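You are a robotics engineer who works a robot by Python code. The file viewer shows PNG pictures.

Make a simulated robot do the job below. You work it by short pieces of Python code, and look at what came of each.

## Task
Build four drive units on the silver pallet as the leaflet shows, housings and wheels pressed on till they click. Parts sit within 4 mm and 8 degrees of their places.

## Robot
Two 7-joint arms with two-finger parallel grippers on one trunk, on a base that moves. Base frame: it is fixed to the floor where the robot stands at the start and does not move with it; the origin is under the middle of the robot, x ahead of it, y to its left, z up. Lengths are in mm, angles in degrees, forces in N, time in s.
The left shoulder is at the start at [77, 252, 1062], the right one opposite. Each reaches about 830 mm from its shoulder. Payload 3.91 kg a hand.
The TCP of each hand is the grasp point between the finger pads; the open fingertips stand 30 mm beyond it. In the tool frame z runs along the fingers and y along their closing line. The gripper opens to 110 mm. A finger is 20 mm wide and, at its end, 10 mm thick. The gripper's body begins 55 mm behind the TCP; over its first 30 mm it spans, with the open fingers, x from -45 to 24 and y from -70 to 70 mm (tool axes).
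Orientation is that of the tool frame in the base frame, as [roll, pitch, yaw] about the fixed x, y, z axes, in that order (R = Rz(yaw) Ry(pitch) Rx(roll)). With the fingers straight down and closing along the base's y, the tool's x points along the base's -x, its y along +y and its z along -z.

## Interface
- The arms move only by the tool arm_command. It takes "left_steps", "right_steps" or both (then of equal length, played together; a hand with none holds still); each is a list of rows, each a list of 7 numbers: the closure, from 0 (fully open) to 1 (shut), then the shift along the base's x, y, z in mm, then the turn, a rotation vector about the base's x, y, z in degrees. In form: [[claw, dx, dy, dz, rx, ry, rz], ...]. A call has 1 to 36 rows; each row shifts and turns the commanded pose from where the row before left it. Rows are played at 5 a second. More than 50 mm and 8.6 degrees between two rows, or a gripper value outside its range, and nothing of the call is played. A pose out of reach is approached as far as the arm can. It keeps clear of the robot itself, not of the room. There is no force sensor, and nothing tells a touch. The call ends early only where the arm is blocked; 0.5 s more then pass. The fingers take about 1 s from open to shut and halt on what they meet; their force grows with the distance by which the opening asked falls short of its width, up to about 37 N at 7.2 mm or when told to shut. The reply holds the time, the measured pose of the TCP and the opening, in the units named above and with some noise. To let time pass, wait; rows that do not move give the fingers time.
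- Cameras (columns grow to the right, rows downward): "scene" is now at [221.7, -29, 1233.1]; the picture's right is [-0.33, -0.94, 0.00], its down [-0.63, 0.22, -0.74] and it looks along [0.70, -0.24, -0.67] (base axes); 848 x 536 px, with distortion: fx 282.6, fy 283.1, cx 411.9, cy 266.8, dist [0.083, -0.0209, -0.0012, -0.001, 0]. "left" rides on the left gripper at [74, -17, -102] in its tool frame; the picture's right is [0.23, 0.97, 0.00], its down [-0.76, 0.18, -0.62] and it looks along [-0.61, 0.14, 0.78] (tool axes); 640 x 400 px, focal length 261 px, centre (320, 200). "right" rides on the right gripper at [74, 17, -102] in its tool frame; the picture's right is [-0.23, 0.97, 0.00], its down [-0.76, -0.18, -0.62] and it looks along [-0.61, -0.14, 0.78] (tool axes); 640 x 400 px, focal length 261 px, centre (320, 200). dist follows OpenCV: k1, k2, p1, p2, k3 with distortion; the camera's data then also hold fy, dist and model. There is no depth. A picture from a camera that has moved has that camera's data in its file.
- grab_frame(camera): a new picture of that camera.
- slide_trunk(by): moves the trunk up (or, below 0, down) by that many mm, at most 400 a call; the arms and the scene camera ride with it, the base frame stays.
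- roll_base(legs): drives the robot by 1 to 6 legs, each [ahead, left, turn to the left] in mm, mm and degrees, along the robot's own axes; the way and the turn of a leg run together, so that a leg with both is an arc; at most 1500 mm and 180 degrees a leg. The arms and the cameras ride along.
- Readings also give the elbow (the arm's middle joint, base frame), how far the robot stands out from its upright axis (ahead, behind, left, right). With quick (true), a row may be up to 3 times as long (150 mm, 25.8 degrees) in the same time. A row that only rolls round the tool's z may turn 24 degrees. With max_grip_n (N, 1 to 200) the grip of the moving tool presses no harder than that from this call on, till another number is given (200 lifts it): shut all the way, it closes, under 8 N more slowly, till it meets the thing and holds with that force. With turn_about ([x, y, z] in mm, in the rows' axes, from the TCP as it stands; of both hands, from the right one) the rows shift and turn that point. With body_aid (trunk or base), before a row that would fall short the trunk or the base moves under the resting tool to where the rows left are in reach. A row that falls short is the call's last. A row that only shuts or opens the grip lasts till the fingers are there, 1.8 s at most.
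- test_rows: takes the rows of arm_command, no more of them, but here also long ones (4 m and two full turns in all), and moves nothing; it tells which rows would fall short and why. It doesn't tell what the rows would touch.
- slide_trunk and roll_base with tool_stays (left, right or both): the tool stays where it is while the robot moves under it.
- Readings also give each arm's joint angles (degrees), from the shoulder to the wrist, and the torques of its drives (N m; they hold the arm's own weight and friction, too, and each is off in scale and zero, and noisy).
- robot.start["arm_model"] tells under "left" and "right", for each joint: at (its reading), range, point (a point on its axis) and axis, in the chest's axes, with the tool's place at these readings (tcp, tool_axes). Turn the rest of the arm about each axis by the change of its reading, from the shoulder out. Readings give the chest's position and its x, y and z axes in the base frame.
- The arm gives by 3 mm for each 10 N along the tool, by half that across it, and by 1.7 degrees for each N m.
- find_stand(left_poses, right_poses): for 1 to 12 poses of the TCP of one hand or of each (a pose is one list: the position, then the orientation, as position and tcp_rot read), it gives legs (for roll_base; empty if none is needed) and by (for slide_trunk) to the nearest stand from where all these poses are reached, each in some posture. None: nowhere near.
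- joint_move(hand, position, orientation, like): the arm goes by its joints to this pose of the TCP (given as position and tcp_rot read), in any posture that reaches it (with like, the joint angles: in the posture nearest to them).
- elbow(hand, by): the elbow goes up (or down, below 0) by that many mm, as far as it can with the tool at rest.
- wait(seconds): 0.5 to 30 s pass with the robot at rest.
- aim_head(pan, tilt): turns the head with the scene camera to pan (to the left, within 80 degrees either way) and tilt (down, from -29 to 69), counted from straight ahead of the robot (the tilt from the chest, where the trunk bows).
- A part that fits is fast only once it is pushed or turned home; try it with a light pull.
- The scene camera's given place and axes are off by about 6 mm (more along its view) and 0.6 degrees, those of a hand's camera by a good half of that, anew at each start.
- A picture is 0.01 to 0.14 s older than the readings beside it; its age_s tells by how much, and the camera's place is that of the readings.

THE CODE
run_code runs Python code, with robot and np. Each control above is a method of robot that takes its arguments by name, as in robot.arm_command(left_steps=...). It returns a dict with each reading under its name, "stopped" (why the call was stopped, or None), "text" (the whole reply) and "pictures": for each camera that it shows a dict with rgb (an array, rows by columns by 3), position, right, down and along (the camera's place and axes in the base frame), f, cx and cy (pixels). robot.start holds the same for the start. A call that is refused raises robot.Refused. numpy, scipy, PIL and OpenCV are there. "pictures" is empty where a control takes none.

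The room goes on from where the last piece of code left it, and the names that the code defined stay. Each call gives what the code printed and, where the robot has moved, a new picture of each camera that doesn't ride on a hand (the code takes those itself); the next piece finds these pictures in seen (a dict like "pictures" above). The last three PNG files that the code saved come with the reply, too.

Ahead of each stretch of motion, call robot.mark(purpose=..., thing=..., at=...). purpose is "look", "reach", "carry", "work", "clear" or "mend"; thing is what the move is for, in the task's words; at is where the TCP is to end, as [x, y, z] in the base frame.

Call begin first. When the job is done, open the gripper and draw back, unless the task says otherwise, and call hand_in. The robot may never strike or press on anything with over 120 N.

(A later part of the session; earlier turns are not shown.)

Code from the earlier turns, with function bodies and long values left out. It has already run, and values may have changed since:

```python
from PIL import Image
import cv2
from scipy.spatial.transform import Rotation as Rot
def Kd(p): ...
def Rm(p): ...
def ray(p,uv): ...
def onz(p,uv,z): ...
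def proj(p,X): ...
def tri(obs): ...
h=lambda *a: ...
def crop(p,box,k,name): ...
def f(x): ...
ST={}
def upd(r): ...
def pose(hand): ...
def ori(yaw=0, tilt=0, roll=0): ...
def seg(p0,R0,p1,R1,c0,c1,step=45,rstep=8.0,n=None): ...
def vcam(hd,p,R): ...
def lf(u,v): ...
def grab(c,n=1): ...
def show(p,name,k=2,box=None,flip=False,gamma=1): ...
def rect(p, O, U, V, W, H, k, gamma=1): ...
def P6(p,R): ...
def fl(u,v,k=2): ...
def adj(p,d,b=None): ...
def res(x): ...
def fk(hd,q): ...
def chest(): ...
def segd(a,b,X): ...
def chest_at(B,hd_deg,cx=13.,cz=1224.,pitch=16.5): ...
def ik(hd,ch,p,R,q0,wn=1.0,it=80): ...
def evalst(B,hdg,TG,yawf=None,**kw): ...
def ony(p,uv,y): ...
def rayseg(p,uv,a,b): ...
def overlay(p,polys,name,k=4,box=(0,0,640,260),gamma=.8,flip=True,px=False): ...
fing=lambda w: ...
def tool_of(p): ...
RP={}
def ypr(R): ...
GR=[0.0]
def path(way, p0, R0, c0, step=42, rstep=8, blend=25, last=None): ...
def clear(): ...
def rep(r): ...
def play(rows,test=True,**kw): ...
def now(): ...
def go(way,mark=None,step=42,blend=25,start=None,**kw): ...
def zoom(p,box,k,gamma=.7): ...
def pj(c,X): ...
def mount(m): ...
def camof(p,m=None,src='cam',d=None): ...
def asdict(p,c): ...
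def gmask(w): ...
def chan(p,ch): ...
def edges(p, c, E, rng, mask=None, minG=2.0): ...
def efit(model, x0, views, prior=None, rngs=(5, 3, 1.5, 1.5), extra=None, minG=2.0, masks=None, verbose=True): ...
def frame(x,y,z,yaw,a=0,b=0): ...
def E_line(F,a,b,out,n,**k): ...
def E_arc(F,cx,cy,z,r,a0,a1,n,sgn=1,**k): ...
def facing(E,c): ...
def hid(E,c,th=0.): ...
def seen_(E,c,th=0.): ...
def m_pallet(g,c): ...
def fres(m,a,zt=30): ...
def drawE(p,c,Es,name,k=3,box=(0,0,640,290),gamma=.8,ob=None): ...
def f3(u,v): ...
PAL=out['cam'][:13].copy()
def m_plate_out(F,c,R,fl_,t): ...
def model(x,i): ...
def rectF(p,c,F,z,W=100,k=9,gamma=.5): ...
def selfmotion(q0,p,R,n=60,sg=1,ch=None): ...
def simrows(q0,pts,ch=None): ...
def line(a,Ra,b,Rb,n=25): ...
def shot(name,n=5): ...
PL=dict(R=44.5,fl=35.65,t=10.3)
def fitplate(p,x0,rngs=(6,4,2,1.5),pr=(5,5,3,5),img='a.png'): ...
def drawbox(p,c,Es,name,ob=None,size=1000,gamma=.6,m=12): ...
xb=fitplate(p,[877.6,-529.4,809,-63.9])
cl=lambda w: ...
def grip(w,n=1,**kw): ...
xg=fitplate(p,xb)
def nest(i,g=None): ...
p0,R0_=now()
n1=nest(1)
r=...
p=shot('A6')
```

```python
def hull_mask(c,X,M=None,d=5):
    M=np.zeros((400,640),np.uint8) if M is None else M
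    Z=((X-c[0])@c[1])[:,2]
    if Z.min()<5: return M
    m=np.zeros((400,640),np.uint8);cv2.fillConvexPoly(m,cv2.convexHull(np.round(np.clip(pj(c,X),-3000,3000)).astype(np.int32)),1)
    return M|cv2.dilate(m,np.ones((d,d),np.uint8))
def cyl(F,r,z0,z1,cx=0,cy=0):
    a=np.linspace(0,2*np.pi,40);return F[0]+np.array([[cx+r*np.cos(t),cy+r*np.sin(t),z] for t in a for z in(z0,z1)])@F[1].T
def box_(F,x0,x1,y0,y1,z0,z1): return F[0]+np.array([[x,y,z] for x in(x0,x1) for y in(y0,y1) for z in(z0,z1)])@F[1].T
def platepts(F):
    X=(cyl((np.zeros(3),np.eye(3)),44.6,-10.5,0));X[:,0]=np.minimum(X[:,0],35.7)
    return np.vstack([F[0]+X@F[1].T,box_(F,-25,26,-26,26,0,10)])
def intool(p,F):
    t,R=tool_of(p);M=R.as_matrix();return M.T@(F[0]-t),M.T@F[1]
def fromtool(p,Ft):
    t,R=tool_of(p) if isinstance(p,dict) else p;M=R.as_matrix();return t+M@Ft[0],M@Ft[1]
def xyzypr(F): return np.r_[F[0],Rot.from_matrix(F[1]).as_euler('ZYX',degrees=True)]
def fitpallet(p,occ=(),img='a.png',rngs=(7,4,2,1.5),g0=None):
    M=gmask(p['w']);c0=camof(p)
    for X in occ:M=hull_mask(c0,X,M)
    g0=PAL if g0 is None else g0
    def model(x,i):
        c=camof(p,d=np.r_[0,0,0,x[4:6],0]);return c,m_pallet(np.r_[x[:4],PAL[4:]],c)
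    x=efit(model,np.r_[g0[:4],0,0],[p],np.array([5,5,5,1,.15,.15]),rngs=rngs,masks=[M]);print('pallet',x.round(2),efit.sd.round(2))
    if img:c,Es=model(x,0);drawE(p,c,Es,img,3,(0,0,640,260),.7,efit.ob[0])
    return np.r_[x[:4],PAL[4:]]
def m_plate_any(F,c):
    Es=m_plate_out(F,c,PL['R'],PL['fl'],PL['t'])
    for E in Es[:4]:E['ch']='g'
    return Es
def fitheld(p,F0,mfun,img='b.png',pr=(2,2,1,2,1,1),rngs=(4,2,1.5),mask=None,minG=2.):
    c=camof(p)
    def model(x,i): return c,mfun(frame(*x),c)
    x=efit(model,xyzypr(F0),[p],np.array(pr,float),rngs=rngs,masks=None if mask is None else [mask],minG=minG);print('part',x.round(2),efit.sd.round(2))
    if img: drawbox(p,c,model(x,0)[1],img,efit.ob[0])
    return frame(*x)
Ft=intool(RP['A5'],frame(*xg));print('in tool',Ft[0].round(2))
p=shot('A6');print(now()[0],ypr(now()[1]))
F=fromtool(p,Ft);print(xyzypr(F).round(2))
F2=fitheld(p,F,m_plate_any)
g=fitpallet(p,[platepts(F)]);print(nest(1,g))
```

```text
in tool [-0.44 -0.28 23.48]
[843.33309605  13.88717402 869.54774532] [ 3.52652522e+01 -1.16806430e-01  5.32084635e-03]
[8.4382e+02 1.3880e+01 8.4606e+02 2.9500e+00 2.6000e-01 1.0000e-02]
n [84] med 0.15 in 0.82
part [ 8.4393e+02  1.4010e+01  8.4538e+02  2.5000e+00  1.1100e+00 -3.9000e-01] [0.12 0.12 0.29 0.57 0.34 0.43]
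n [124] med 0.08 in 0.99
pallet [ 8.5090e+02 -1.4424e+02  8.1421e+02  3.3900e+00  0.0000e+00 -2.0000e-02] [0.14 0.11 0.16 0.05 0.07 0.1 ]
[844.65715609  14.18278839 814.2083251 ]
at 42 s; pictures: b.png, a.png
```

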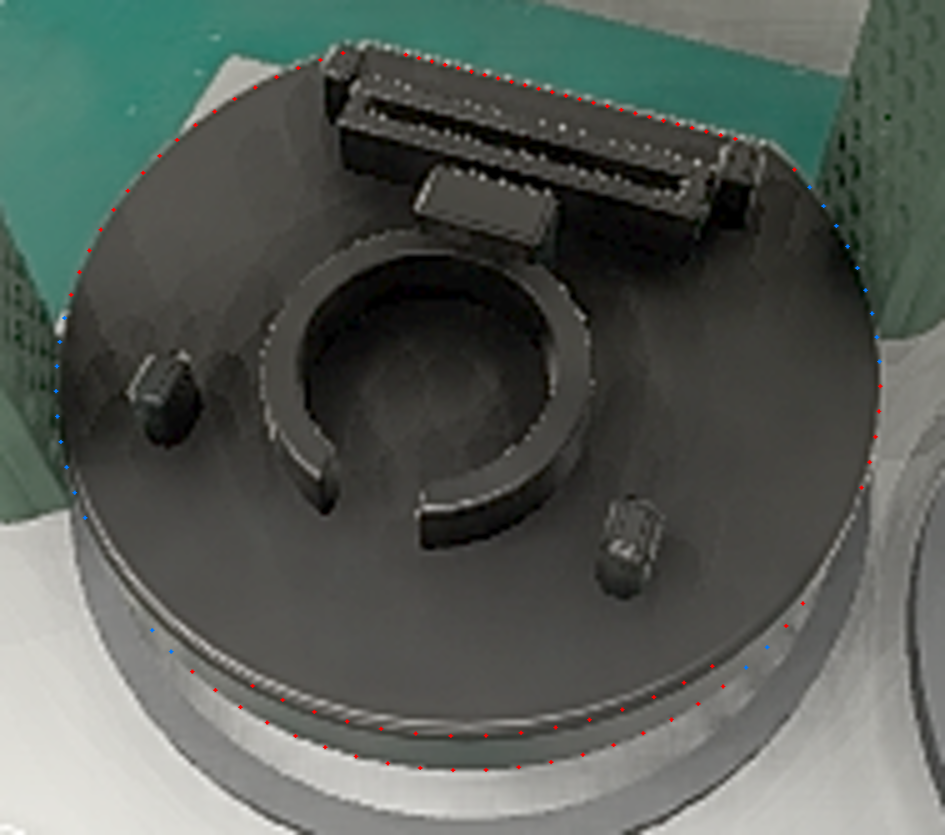

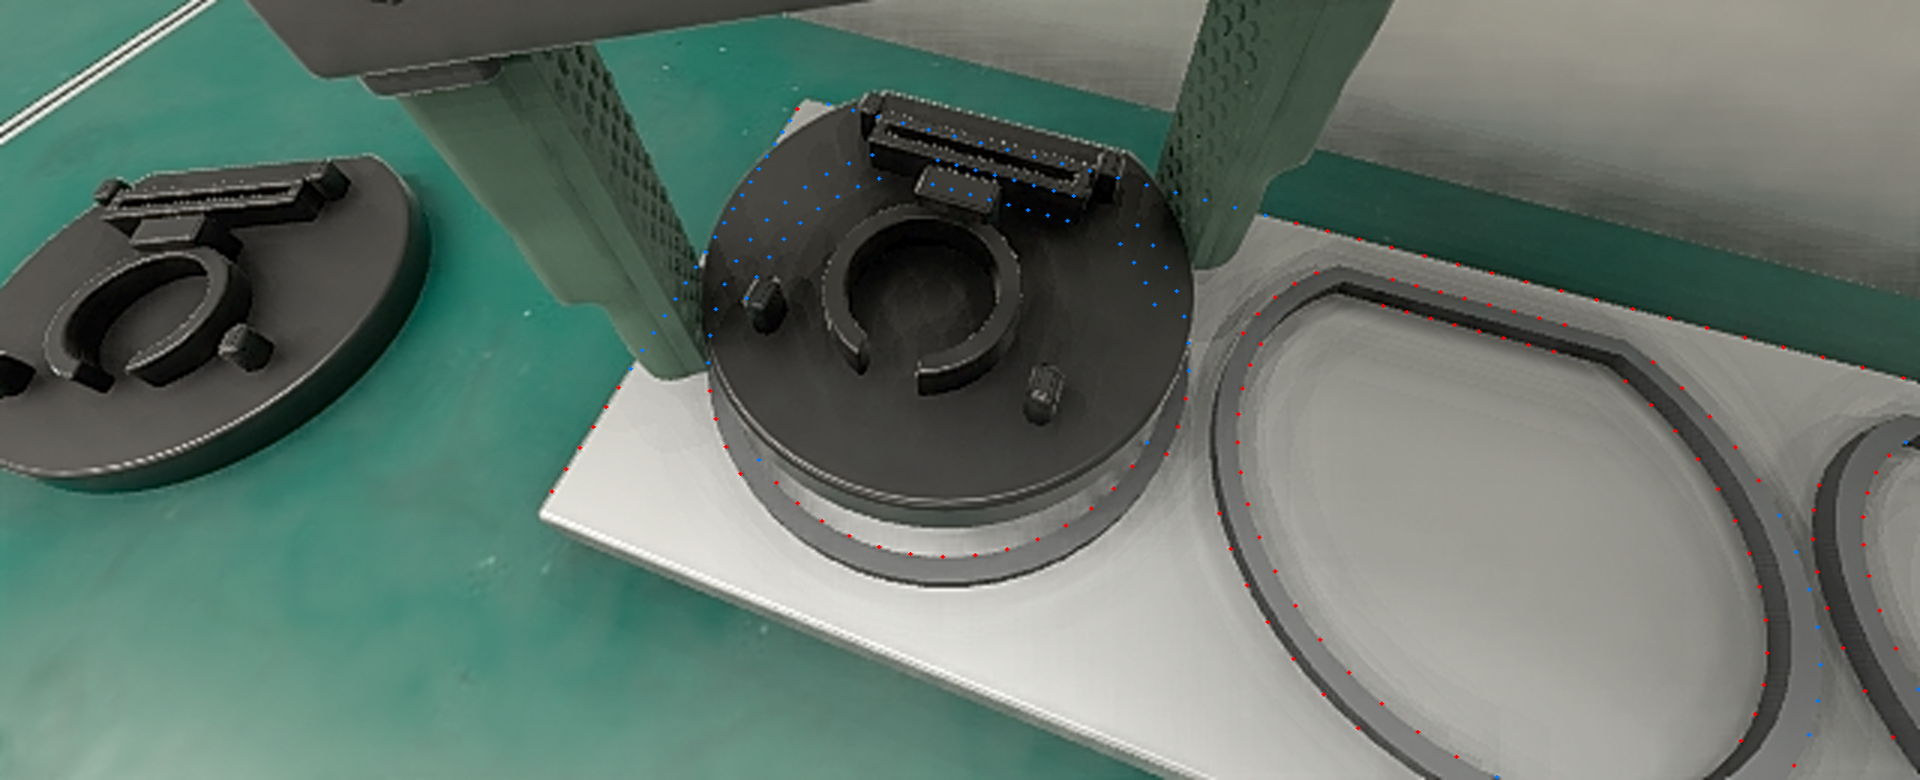

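```python
p0,R0_=now()
tgt=p0+[0.8,0.25,0];tgt[2]=856
r=go([(tgt,ori(35.75))],('carry','base plate'),step=10)
p=shot('A7');print(tgt,now()[0],ypr(now()[1]))
F=fromtool(p,Ft);print(xyzypr(F).round(2))
g=fitpallet(p,[platepts(F)],img=None);print(nest(1,g))
```

```text
t 42.5 tcp [843.2  11.3 855.1] ypr [35.7 -0.2 -0.1] w 88.4 elbow [758.8, -271.6, 1123.5] q [85.0, 44.0, -88.0, 85.0, 75.0, -76.0, 43.0] leaf (141, 193)  
[844.13309605  14.13717402 856.        ] [844.90259185  13.55963495 853.45077215] [ 3.57557879e+01 -1.18655421e-01 -1.25835973e-02]
[ 8.4539e+02  1.3550e+01  8.2997e+02  3.4400e+00  2.5000e-01 -0.0000e+00]
n [123] med 0.09 in 0.98
pallet [ 8.5149e+02 -1.4540e+02  8.1265e+02  3.3900e+00  1.0000e-02 -3.0000e-02] [0.13 0.09 0.11 0.05 0.06 0.09]
[845.27242394  13.0200477  812.65133   ]
at 42 s; pictures: scene
```

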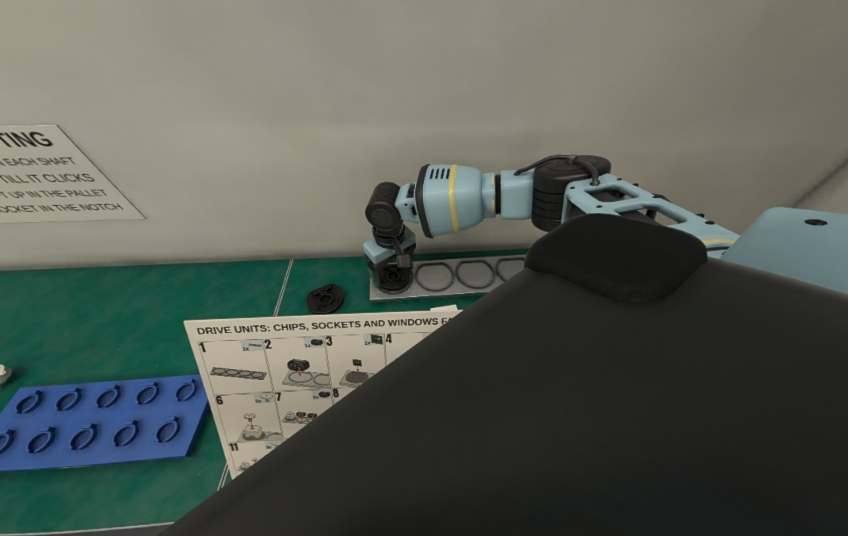

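```python
def rel(d,yaw=0,w=None,n=None,step=10,rv=None,**kw):
    d=np.array(d,float);rv=np.array([0,0,yaw],float) if rv is None else np.array(rv,float)
    n=n or max(1,int(np.ceil(max(np.linalg.norm(d)/step,np.linalg.norm(rv)/8))));c=GR[0] if w is None else cl(w)
    return play([[c,*(d/n).tolist(),*(rv/n).tolist()]]*n,**kw)
r=rel([-.1,-.5,-5.2],n=2)
p=shot('A8');F=fromtool(p,Ft);print(xyzypr(F).round(2));g=fitpallet(p,[platepts(F)],img=None);print(nest(1,g))
F2=fitheld(p,F,m_plate_any)
```

```text
t 43.3 tcp [844.3  10.9 851.6] ypr [36.   0.1  0. ] w 88.4 elbow [759.7, -272.6, 1121.7] q [84.0, 44.0, -88.0, 85.0, 75.0, -76.0, 43.0] leaf (139, 191)  
[8.4640e+02 1.4170e+01 8.2685e+02 3.7600e+00 7.0000e-02 1.4000e-01]
n [115] med 0.08 in 0.99
pallet [ 8.5294e+02 -1.4435e+02  8.1315e+02  3.6300e+00  3.0000e-02  2.0000e-02] [0.12 0.09 0.11 0.06 0.06 0.09]
[846.04933851  14.04704162 813.14657532]
n [86] med 0.13 in 0.79
part [ 8.4639e+02  1.4400e+01  8.2648e+02  3.2800e+00  6.4000e-01 -2.6000e-01] [0.11 0.12 0.29 0.55 0.34 0.38]
at 43 s; pictures: scene, b.png
```

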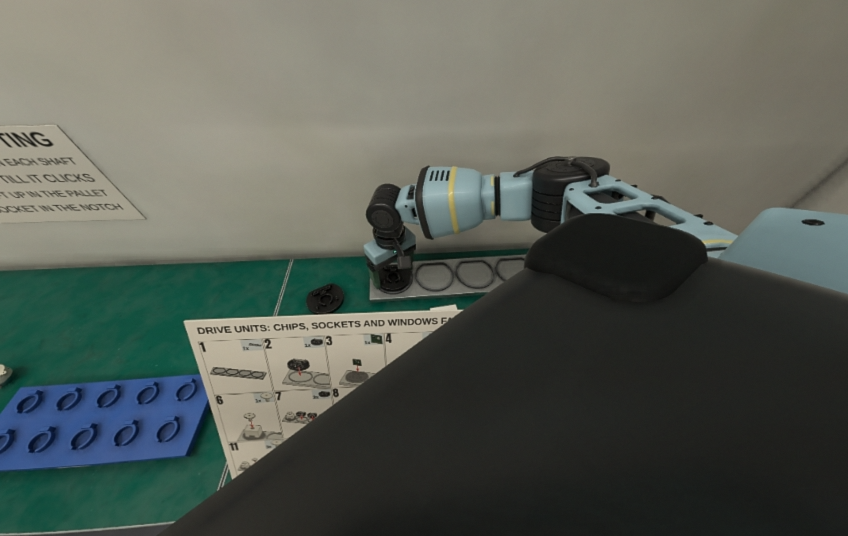

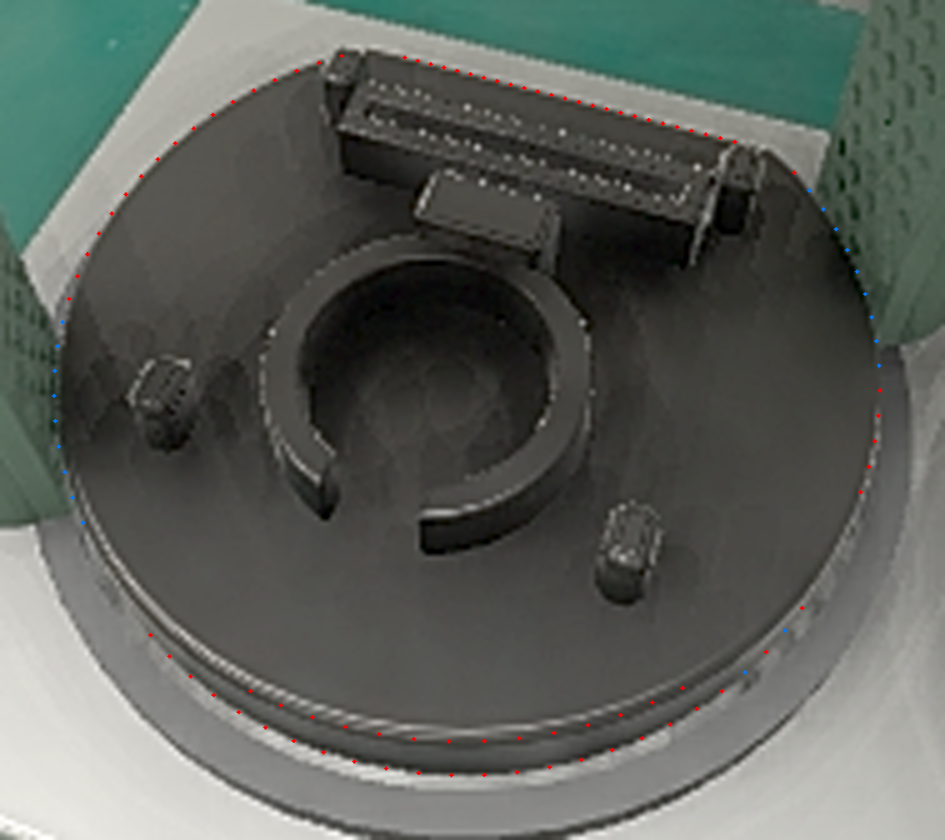

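```python
r=rel([-.2,0,-1.8],n=1)
robot.mark(purpose='clear',thing='base plate',at=[845,13,905])
r=grip(100)
p0,R0_=now()
r=go([(p0+[0,0,30],None),([846,5,900],ori(3.4))],step=30,blend=10)
p=shot('A9');g=fitpallet(p,[platepts(frame(845,13,824.5,3.4))],img=None);print(nest(1,g))
F1=fitheld(p,frame(*(nest(1,g)+[0,0,10.3]),3.4),lambda F,c:m_plate_any(F,c)[0::2],pr=(2,2,1,2,.5,.5))
show(p,'a.png',3,(0,0,640,290),True,.7)
```

```text
t 43.6 tcp [844.3  11.  851.6] ypr [36.2 -0.1 -0. ] w 88.4 elbow [759.7, -272.6, 1121.7] q [84.0, 44.0, -88.0, 85.0, 75.0, -76.0, 43.0] leaf (138, 191)  
t 44.3 tcp [844.5  12.2 845.9] ypr [36.2 -0.2 -0. ] w 100.3 elbow [758.1, -273.7, 1121.0] q [84.0, 44.0, -88.0, 85.0, 75.0, -76.0, 42.0] leaf (138, 191)  
t 46.1 tcp [844.6   3.8 899.9] ypr [ 3.4  0.2 -0.1] w 100.2 elbow [759.4, -290.7, 1138.9] q [87.0, 47.0, -84.0, 91.0, 76.0, -82.0, 77.0] leaf (152, 203)  
n [247] med 0.08 in 0.96
pallet [ 8.5076e+02 -1.4613e+02  8.1296e+02  3.2200e+00  2.0000e-02 -1.2000e-01] [0.16 0.09 0.14 0.04 0.04 0.09]
[844.99404494  12.3108155  812.95842949]
n [63] med 0.21 in 0.78
part [ 8.4561e+02  1.2260e+01  8.2363e+02  2.6300e+00 -1.3000e-01  3.0000e-02] [0.25 0.12 0.32 0.7  0.47 0.43]
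at 46 s; pictures: scene, b.png, a.png
```

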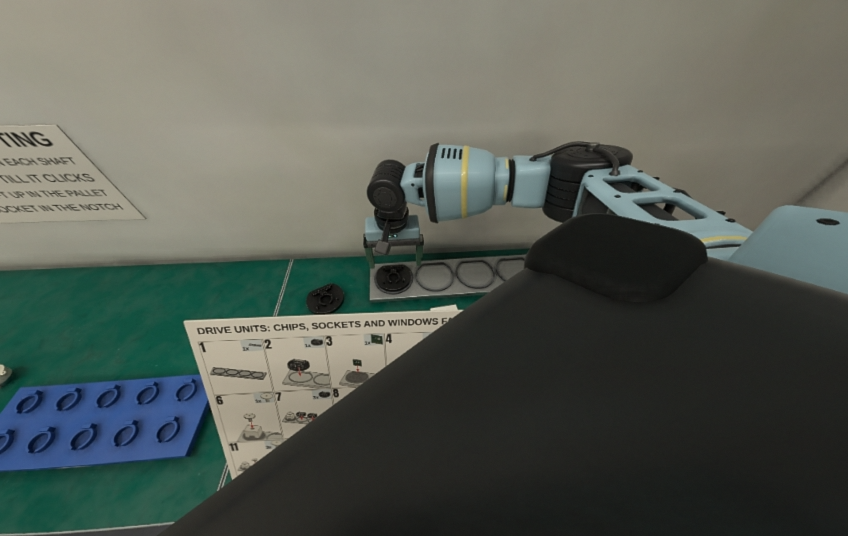

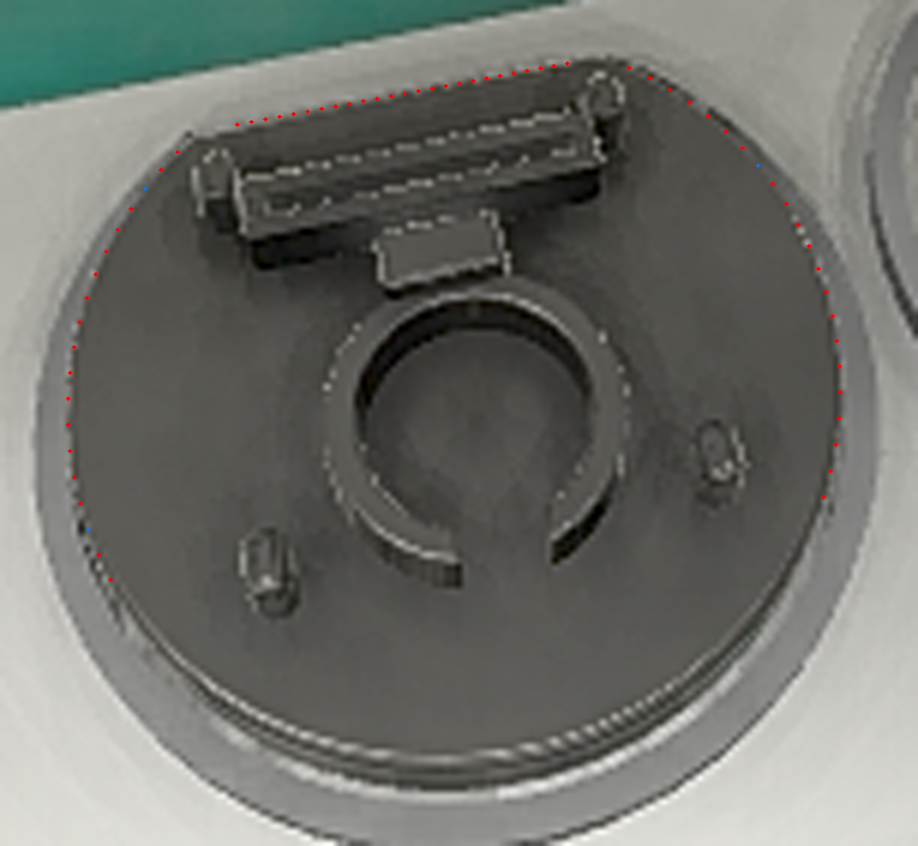

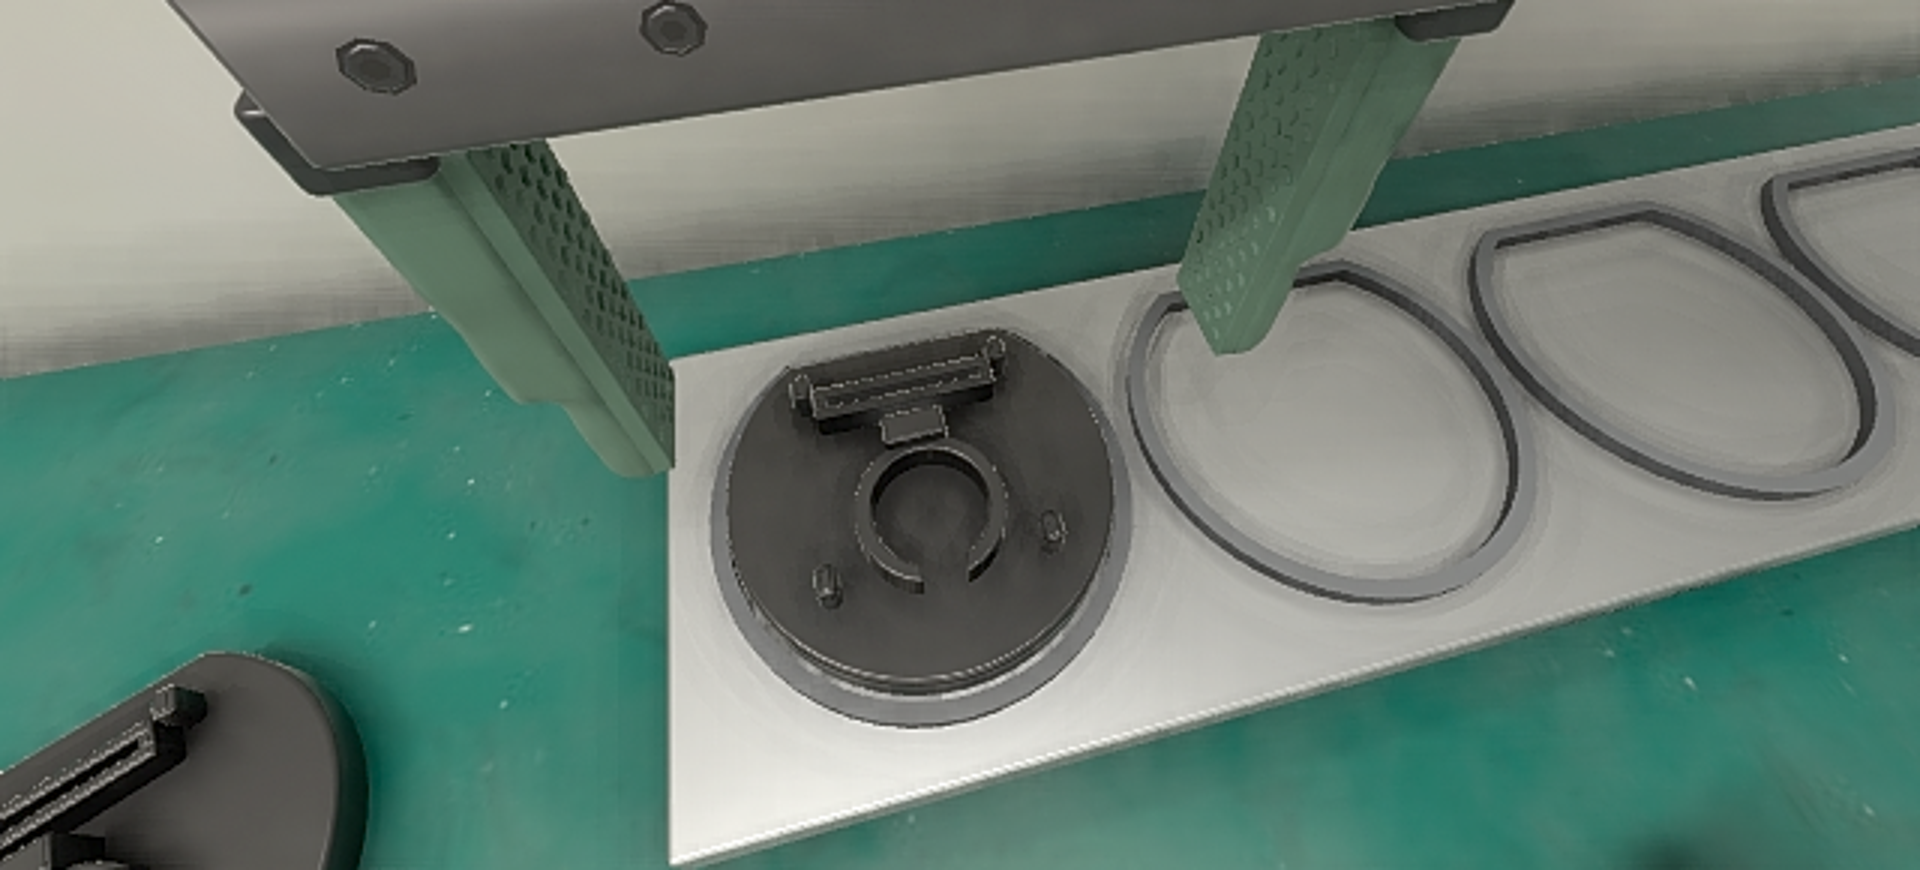

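```python
PV={'A4':frame(*xb),'A5':frame(*xg),'A9':F1,'A3':frame(877.64,-529.42,809.01,-64.2)}
def grid(a,W,k,step=5):
    a=a.copy()
    for t in np.arange(-W/2,W/2+.1,step):
        j=int(round((W/2-t)*k-.5))
        if 0<=j<a.shape[0]:
            col=np.array((255,255,0) if t==0 else (255,80,80));a[j,::6]=col;a[::6,j]=col
    return a
ims=[grid(rectF(RP[k],camof(RP[k]),F,8,70,13,.5),70,13) for k,F in PV.items()]
Image.fromarray(np.hstack(ims[:2])).save('a.png');Image.fromarray(np.hstack(ims[2:])).save('b.png')
for k,F in PV.items():print(k,(F[1].T@(camof(RP[k])[0]-F[0])).round(1))
```

```text
A4 [-72.7 -28.  150. ]
A5 [-73.8 -27.3 120.3]
A9 [-77.    8.1 172.3]
A3 [-92.3 -33.9 201.4]
at 46 s; pictures: a.png, b.png
```

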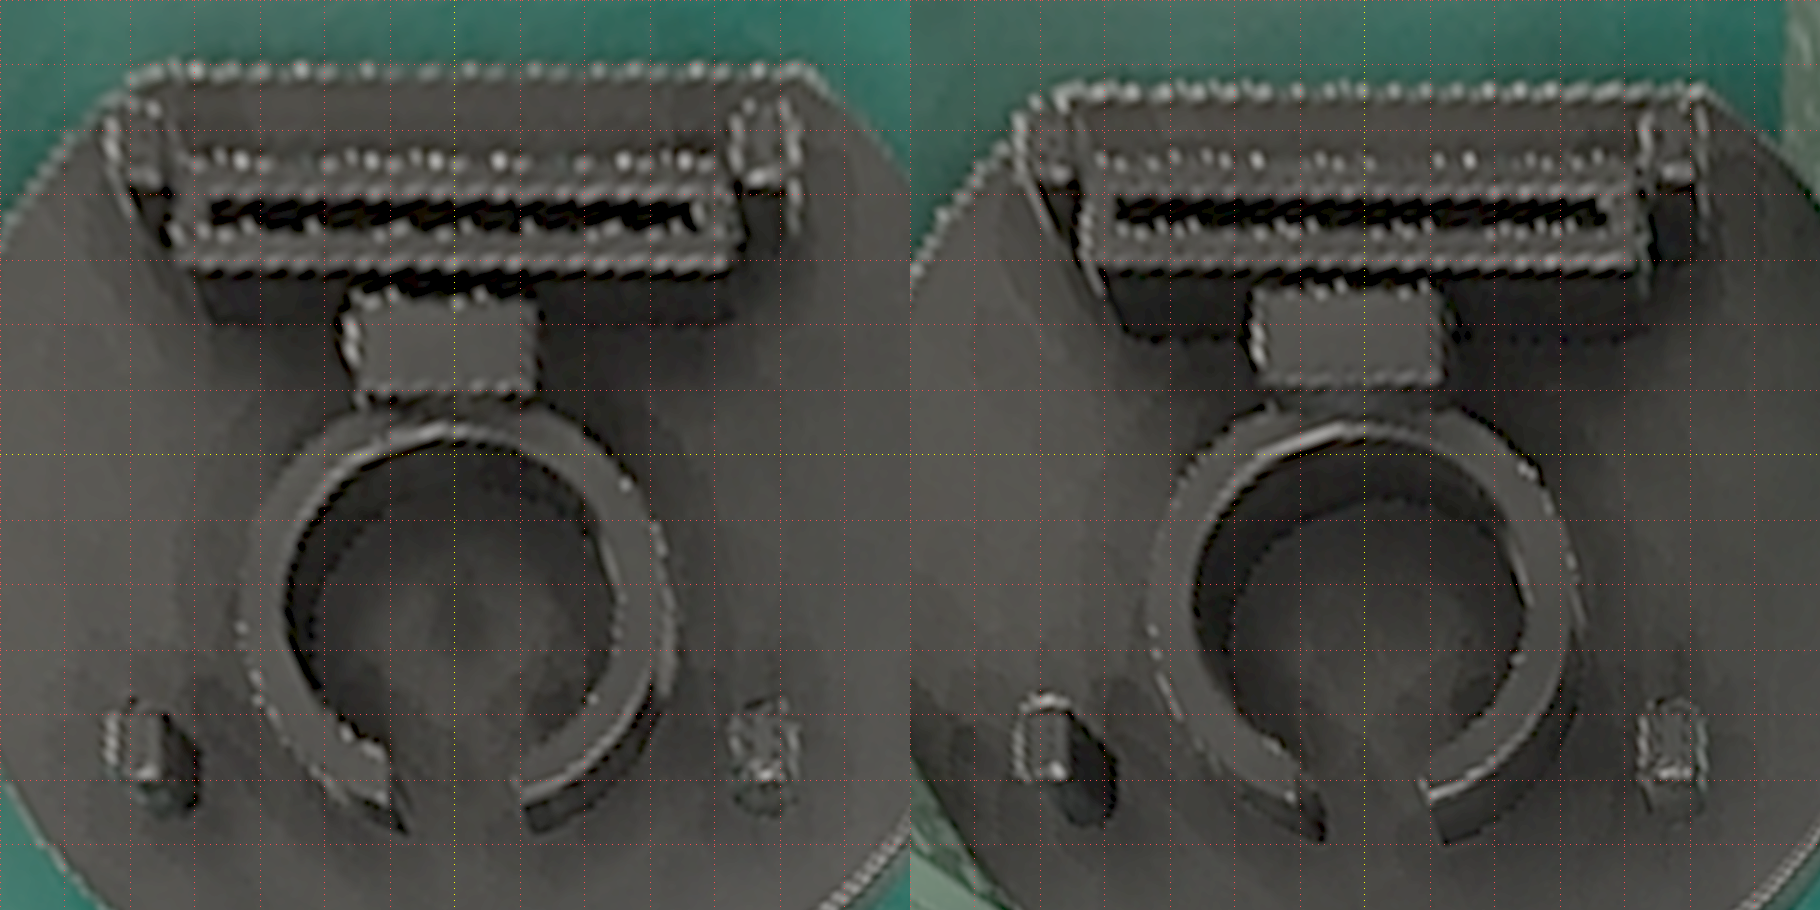

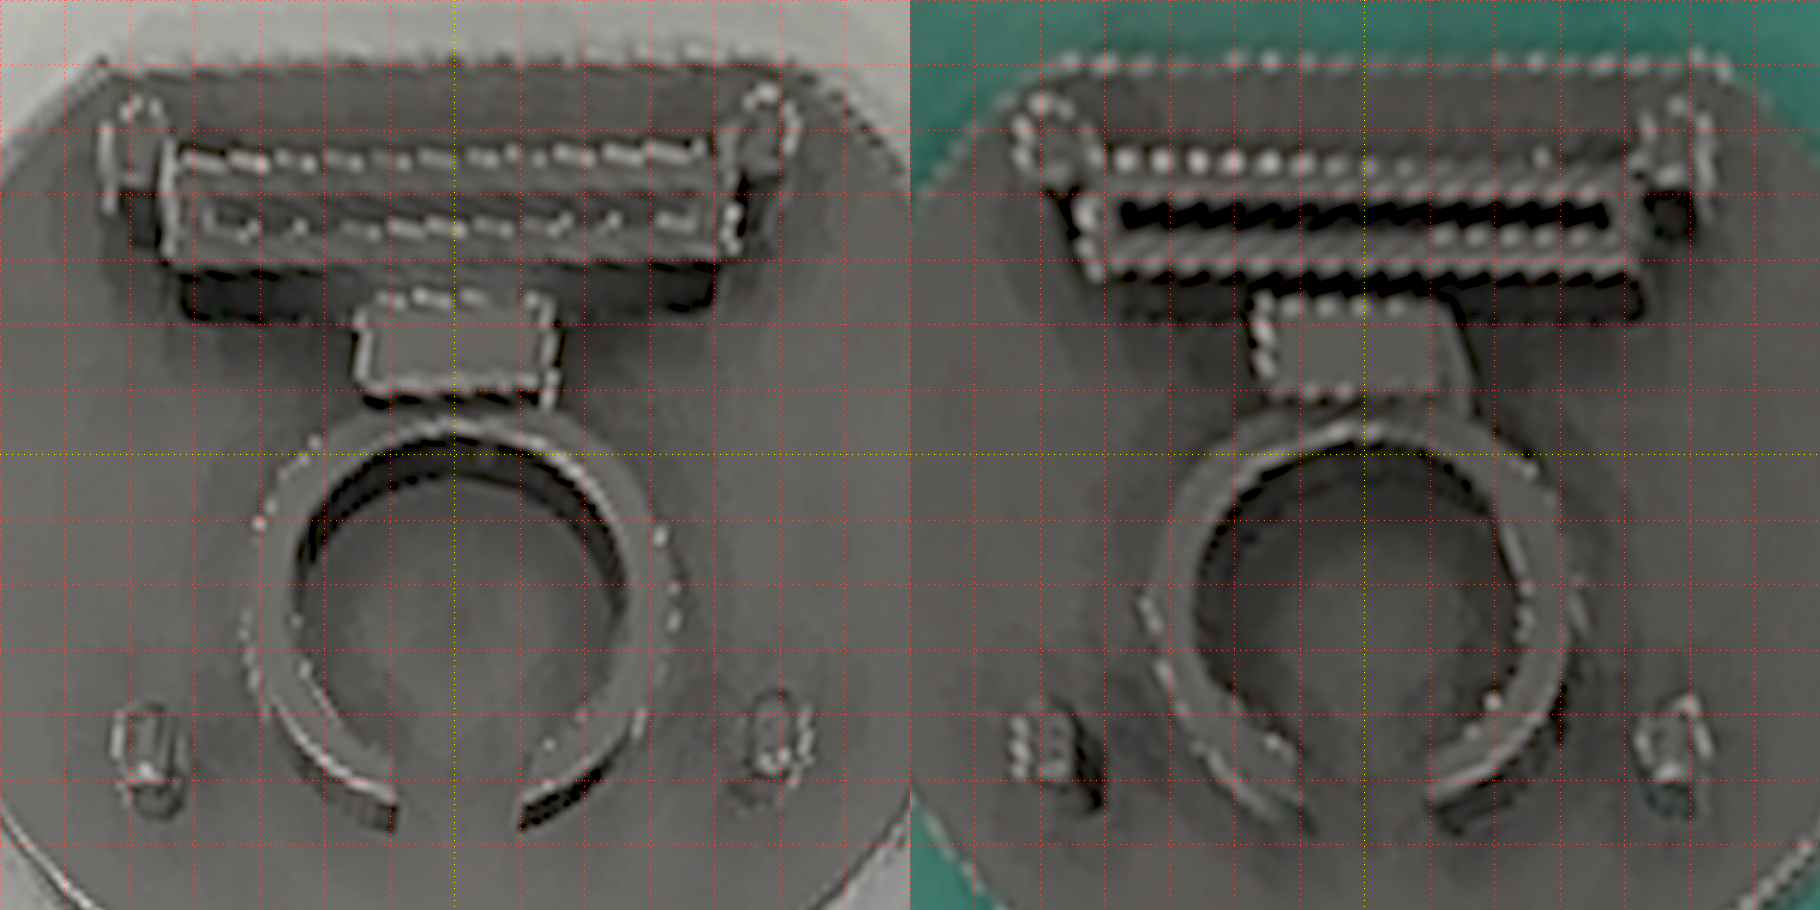

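```python
def m_plate_in(F,c,d):
    sx,sh,rx,ri,ro,rh,bx,bh=d;Es=[]
    Es.append(seen_(E_line(F,(sx,-20,sh),(sx,-8,sh),(-1,0,-.3),7,pol=-1,wt=1),c,-.1));Es.append(seen_(E_line(F,(sx,8,sh),(sx,20,sh),(-1,0,-.3),7,pol=-1),c,-.1))
    for E in Es: E['vis']=np.full(len(E['X']),(F[1].T@(c[0]-F[0]))[0]<sx-15)
    Es.append(seen_(E_arc(F,rx,0,rh,ri,-150,150,40,-1,pol=-1),c,.2))
    Es.append(seen_(E_arc(F,rx,0,rh,ro,30,155,18,pol=-1),c,.15));Es.append(seen_(E_arc(F,rx,0,rh,ro,-155,-30,18,pol=-1),c,.15))
    Es.append(seen_(E_arc(F,rx,0,0,ro,30,155,18,pol=1),c,.2));Es.append(seen_(E_arc(F,rx,0,0,ro,-155,-30,18,pol=1),c,.2))
    Es.append(seen_(E_line(F,(bx,-6,bh),(bx,6,bh),(-1,0,0),6,pol=-1),c,.2))
    Es.append(seen_(E_line(F,(sx,-20,0),(sx,-10,0),(-1,0,0),5,pol=1),c,.2));Es.append(seen_(E_line(F,(sx,10,0),(sx,20,0),(-1,0,0),5,pol=1),c,.2))
    return Es
V=['A4','A5','A3','A2','A6'];views=[RP[k] for k in V]
P0s=[xb,xg,[877.64,-529.42,809.01,-64.2],[877.76,-527.83,809.97,-64.2],[843.9,14,845.8,3]]
def model(x,i):
    c=camof(views[i]);F=frame(*x[8+6*i:14+6*i]);return c,(m_plate_out(F,c,44.5,35.65,10.3) if i<4 else m_plate_any(F,c))+m_plate_in(F,c,x[:8])
x=efit(model,np.r_[14.4,8,-11.5,12.7,16.3,8,4.6,10.5,np.ravel([list(a)+[0,0] for a in P0s])],views,np.r_[np.ones(8)*2,np.tile([2,2,2,2,.3,.3],5)],rngs=(2,1.5,1.2),minG=1.)
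print(x[:8].round(2),efit.sd[:8].round(2));print(x[8:].reshape(-1,6).round(2));PIN=x[:8].copy()
c,Es=model(x,1);drawbox(views[1],c,Es,'a.png',efit.ob[1],gamma=.5)
def m_plate(F,c): return m_plate_any(F,c)[0::2]+m_plate_in(F,c,PIN)
F1=fitheld(RP['A9'],F1,m_plate,None,pr=(2,2,1,2,.2,.2),rngs=(2,1.5),minG=1)
def relto(A,B): return A[1].T@(B[0]-A[0]),A[1].T@B[1]
def comp(A,B): return A[0]+A[1]@B[0],A[1]@B[1]
def nestF(i,g): return frame(*nest(i,g),g[3])
OFF={1:relto(nestF(1,g),F1)};print(xyzypr(OFF[1]).round(2))
r=go([([800,-150,905],ori(2.4)),([690,-262,890],ori(2.4),cl(60))],('reach','circuit board'),blend=30)
p=shot('B1');show(p,'b.png',3,(0,0,640,290),True,.7)
```

```text
n [157, 150, 168, 202, 129] med 0.12 in 0.96
[ 14.38   8.12 -11.85  13.11  15.98   8.5    2.97  11.67] [0.09 0.14 0.15 0.11 0.11 0.19 0.4  0.58]
[[ 8.7768e+02 -5.2928e+02  8.1021e+02 -6.4290e+01 -1.0000e-01 -1.0000e-02]
 [ 8.7802e+02 -5.3038e+02  8.0949e+02 -6.4510e+01 -0.0000e+00 -9.0000e-02]
 [ 8.7771e+02 -5.2948e+02  8.0864e+02 -6.4330e+01 -3.0000e-02 -6.0000e-02]
 [ 8.7785e+02 -5.2800e+02  8.0987e+02 -6.3720e+01 -9.0000e-02 -2.0000e-02]
 [ 8.4397e+02  1.3890e+01  8.4539e+02  1.6000e+00  6.5000e-01 -1.1000e-01]]
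n [124] med 0.17 in 0.87
part [ 8.4565e+02  1.2260e+01  8.2382e+02  3.3600e+00 -1.0000e-01  0.0000e+00] [0.15 0.08 0.28 0.37 0.17 0.18]
[ 0.65 -0.08 10.86  0.14 -0.1   0.  ]
t 48.4 tcp [ 690.2 -264.5  890.6] ypr [ 2.5 -0.3  0.1] w 59.8 elbow [623.6, -525.2, 1229.2] q [70.0, 98.0, -90.0, 138.0, 66.0, -63.0, 79.0] leaf (234, 138)
at 48 s; pictures: scene, a.png, b.png
```

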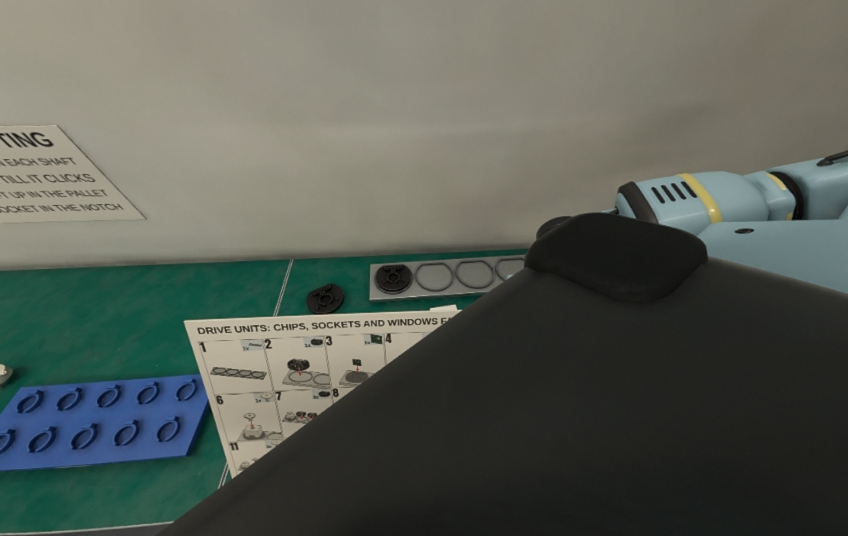

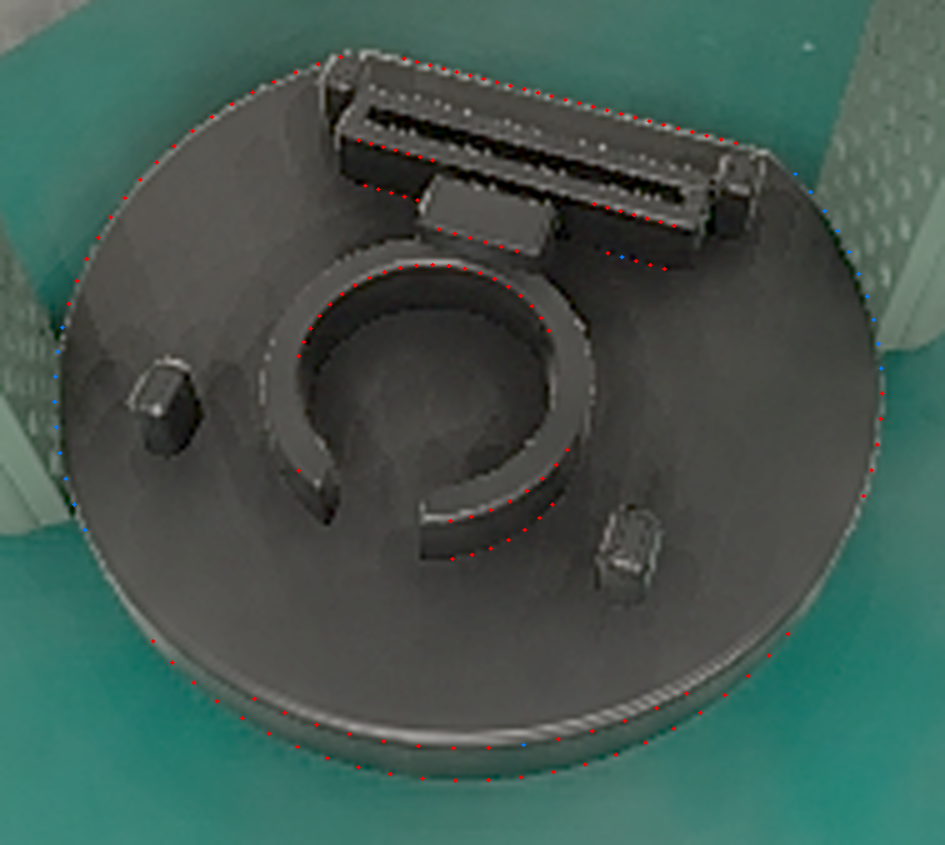

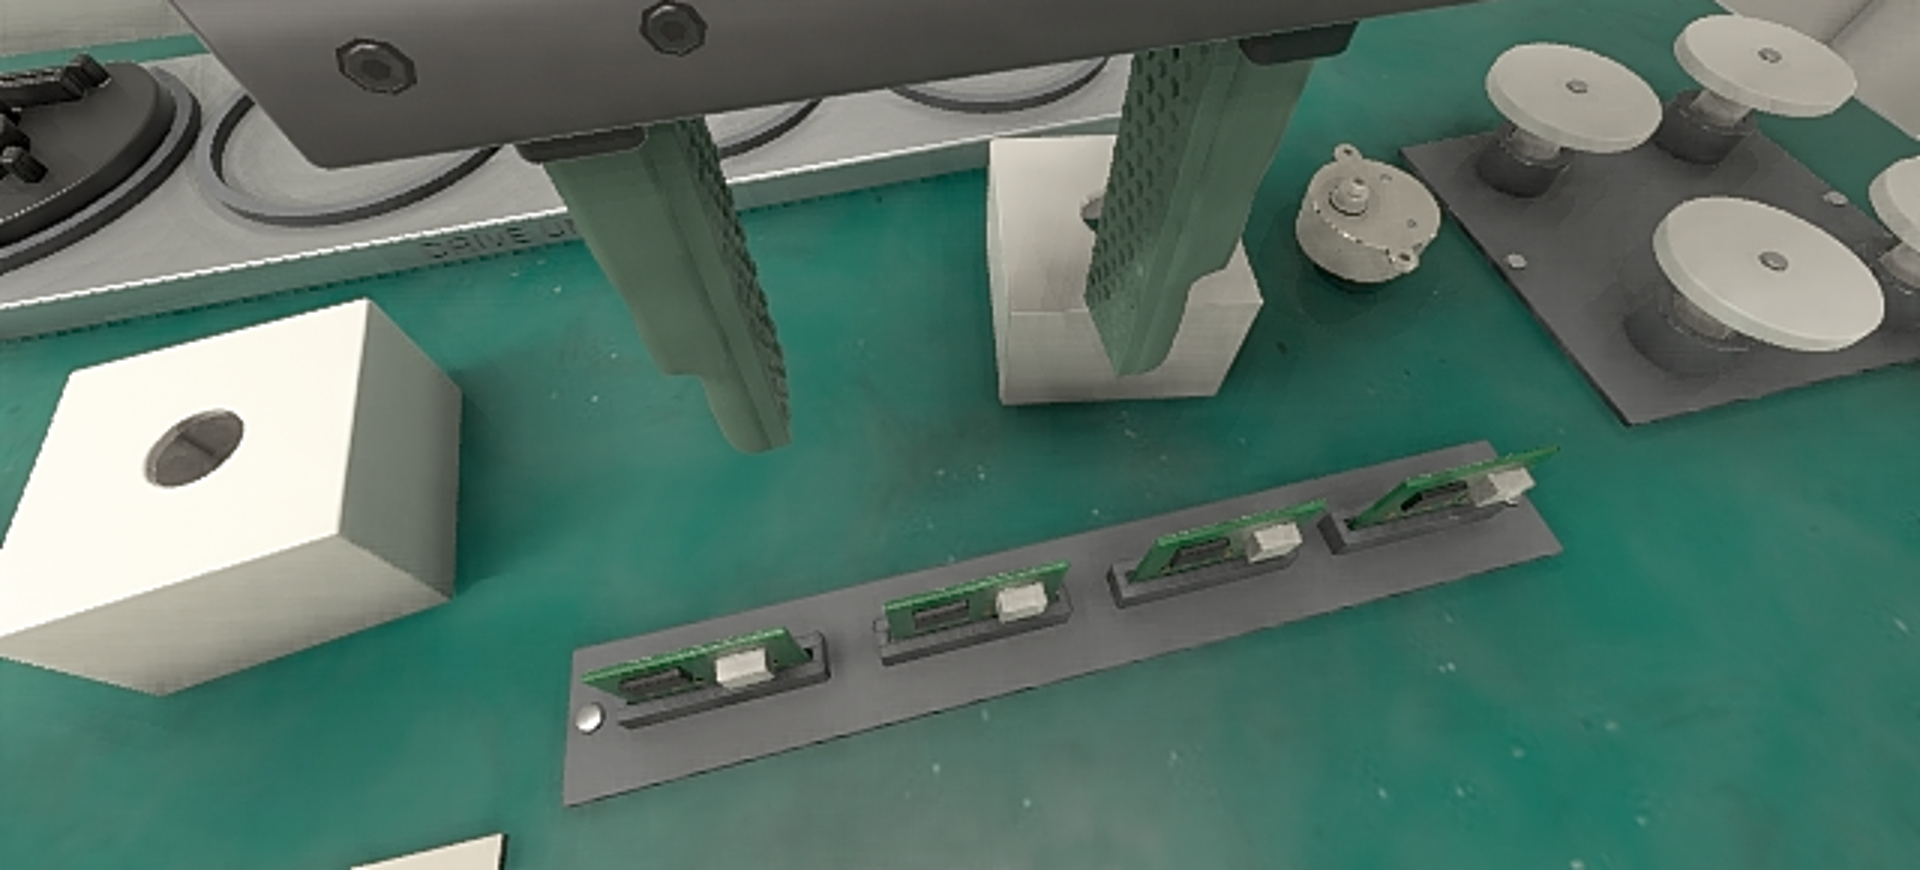

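```python
p=RP['B1'];cB=asdict(p,camof(p));c6=asdict(RP['R6'],camof(RP['R6']))
show(p,'a.png',12,(270,60,370,125),True,.7)
print('rack',[onz(cB,f3(*u),802).round(1) for u in[(574,648),(565,803),(1486,441),(1562,549)]])
print('rack R6',[onz(c6,fl(*u),802).round(1) for u in[(820,535),(846,531)]])
for z in(826,830,834):
    print(z,[onz(cB,f3(*u),z)[:2].round(1).tolist() for u in[(583,672),(785,629),(884,605),(1068,564),(1160,537),(1327,502),(1407,481),(1559,449)]])
for z in(808,810):print(z,[onz(cB,f3(*u),z)[:2].round(1).tolist() for u in[(808,657),(1129,580),(1353,524)]])
```

```text
rack [array([ 669.8, -175. ,  802. ]), array([ 641. , -176.5,  802. ]), array([ 677.3, -399.5,  802. ]), array([ 649.1, -400.6,  802. ])]
rack R6 [array([ 647.3, -401. ,  802. ]), array([ 676.5, -400.8,  802. ])]
826 [[657.9, -186.9], [658.5, -224.4], [659.4, -243.7], [660.3, -281.2], [662.1, -301.4], [662.6, -338.7], [663.8, -357.9], [664.4, -394.9]]
830 [[656.8, -188.5], [657.4, -225.0], [658.2, -243.8], [659.2, -280.5], [660.9, -300.1], [661.4, -336.5], [662.6, -355.2], [663.1, -391.3]]
834 [[655.7, -190.1], [656.3, -225.7], [657.1, -244.0], [658.0, -279.7], [659.7, -298.8], [660.2, -334.3], [661.3, -352.6], [661.9, -387.7]]
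808 [[657.1, -226.0], [659.6, -297.0], [662.1, -352.0]]
810 [[656.6, -226.2], [659.1, -296.5], [661.5, -350.9]]
at 48 s; pictures: a.png
```

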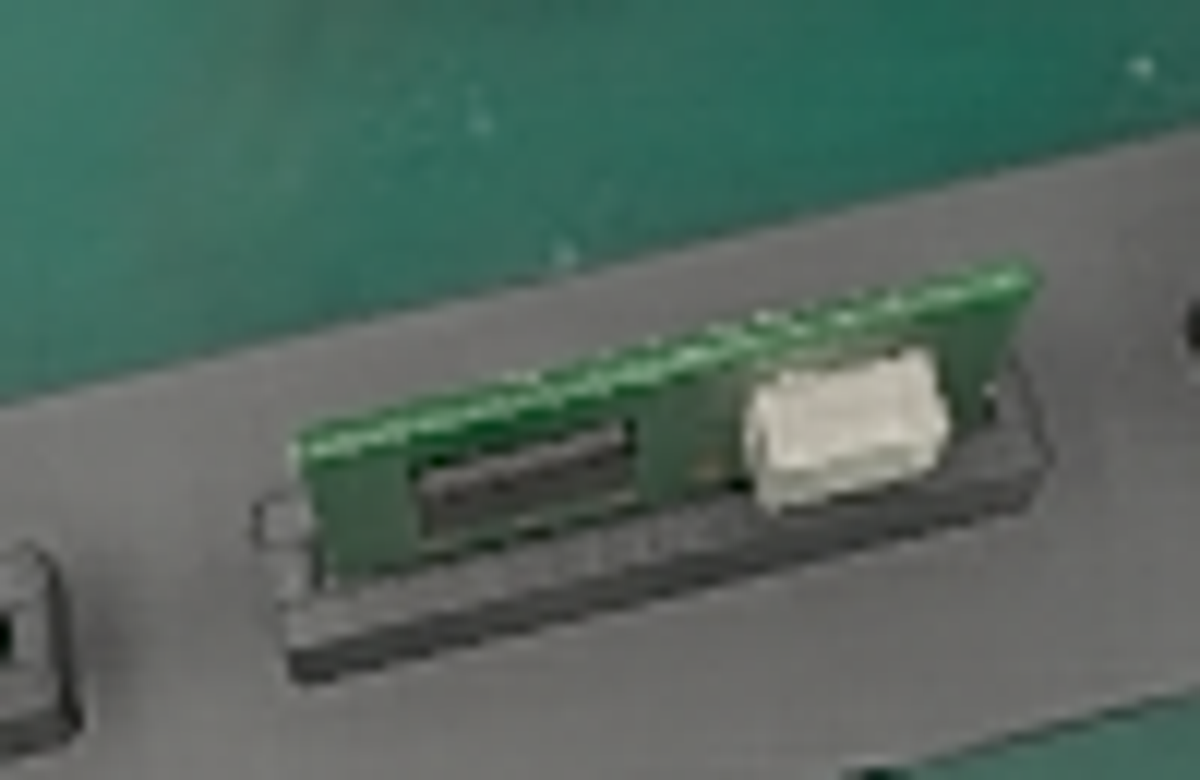

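```python
r=go([([657.8,-261.8,876],ori(2.0),cl(46))],step=25)
p=shot('B2');print(now()[0],ypr(now()[1]));show(p,'a.png',7,(210,70,430,230),True,.7)
```

```text
t 49.4 tcp [ 657.5 -263.1  877.3] ypr [ 2.  -0.1 -0.2] w 46.0 elbow [626.3, -525.3, 1225.6] q [72.0, 97.0, -98.0, 142.0, 58.0, -63.0, 87.0] leaf (234, 114)  
[ 658.09454131 -260.04489955  876.37143813] [ 2.0980943  -0.17395253 -0.31173594]
at 49 s; pictures: scene, a.png
```

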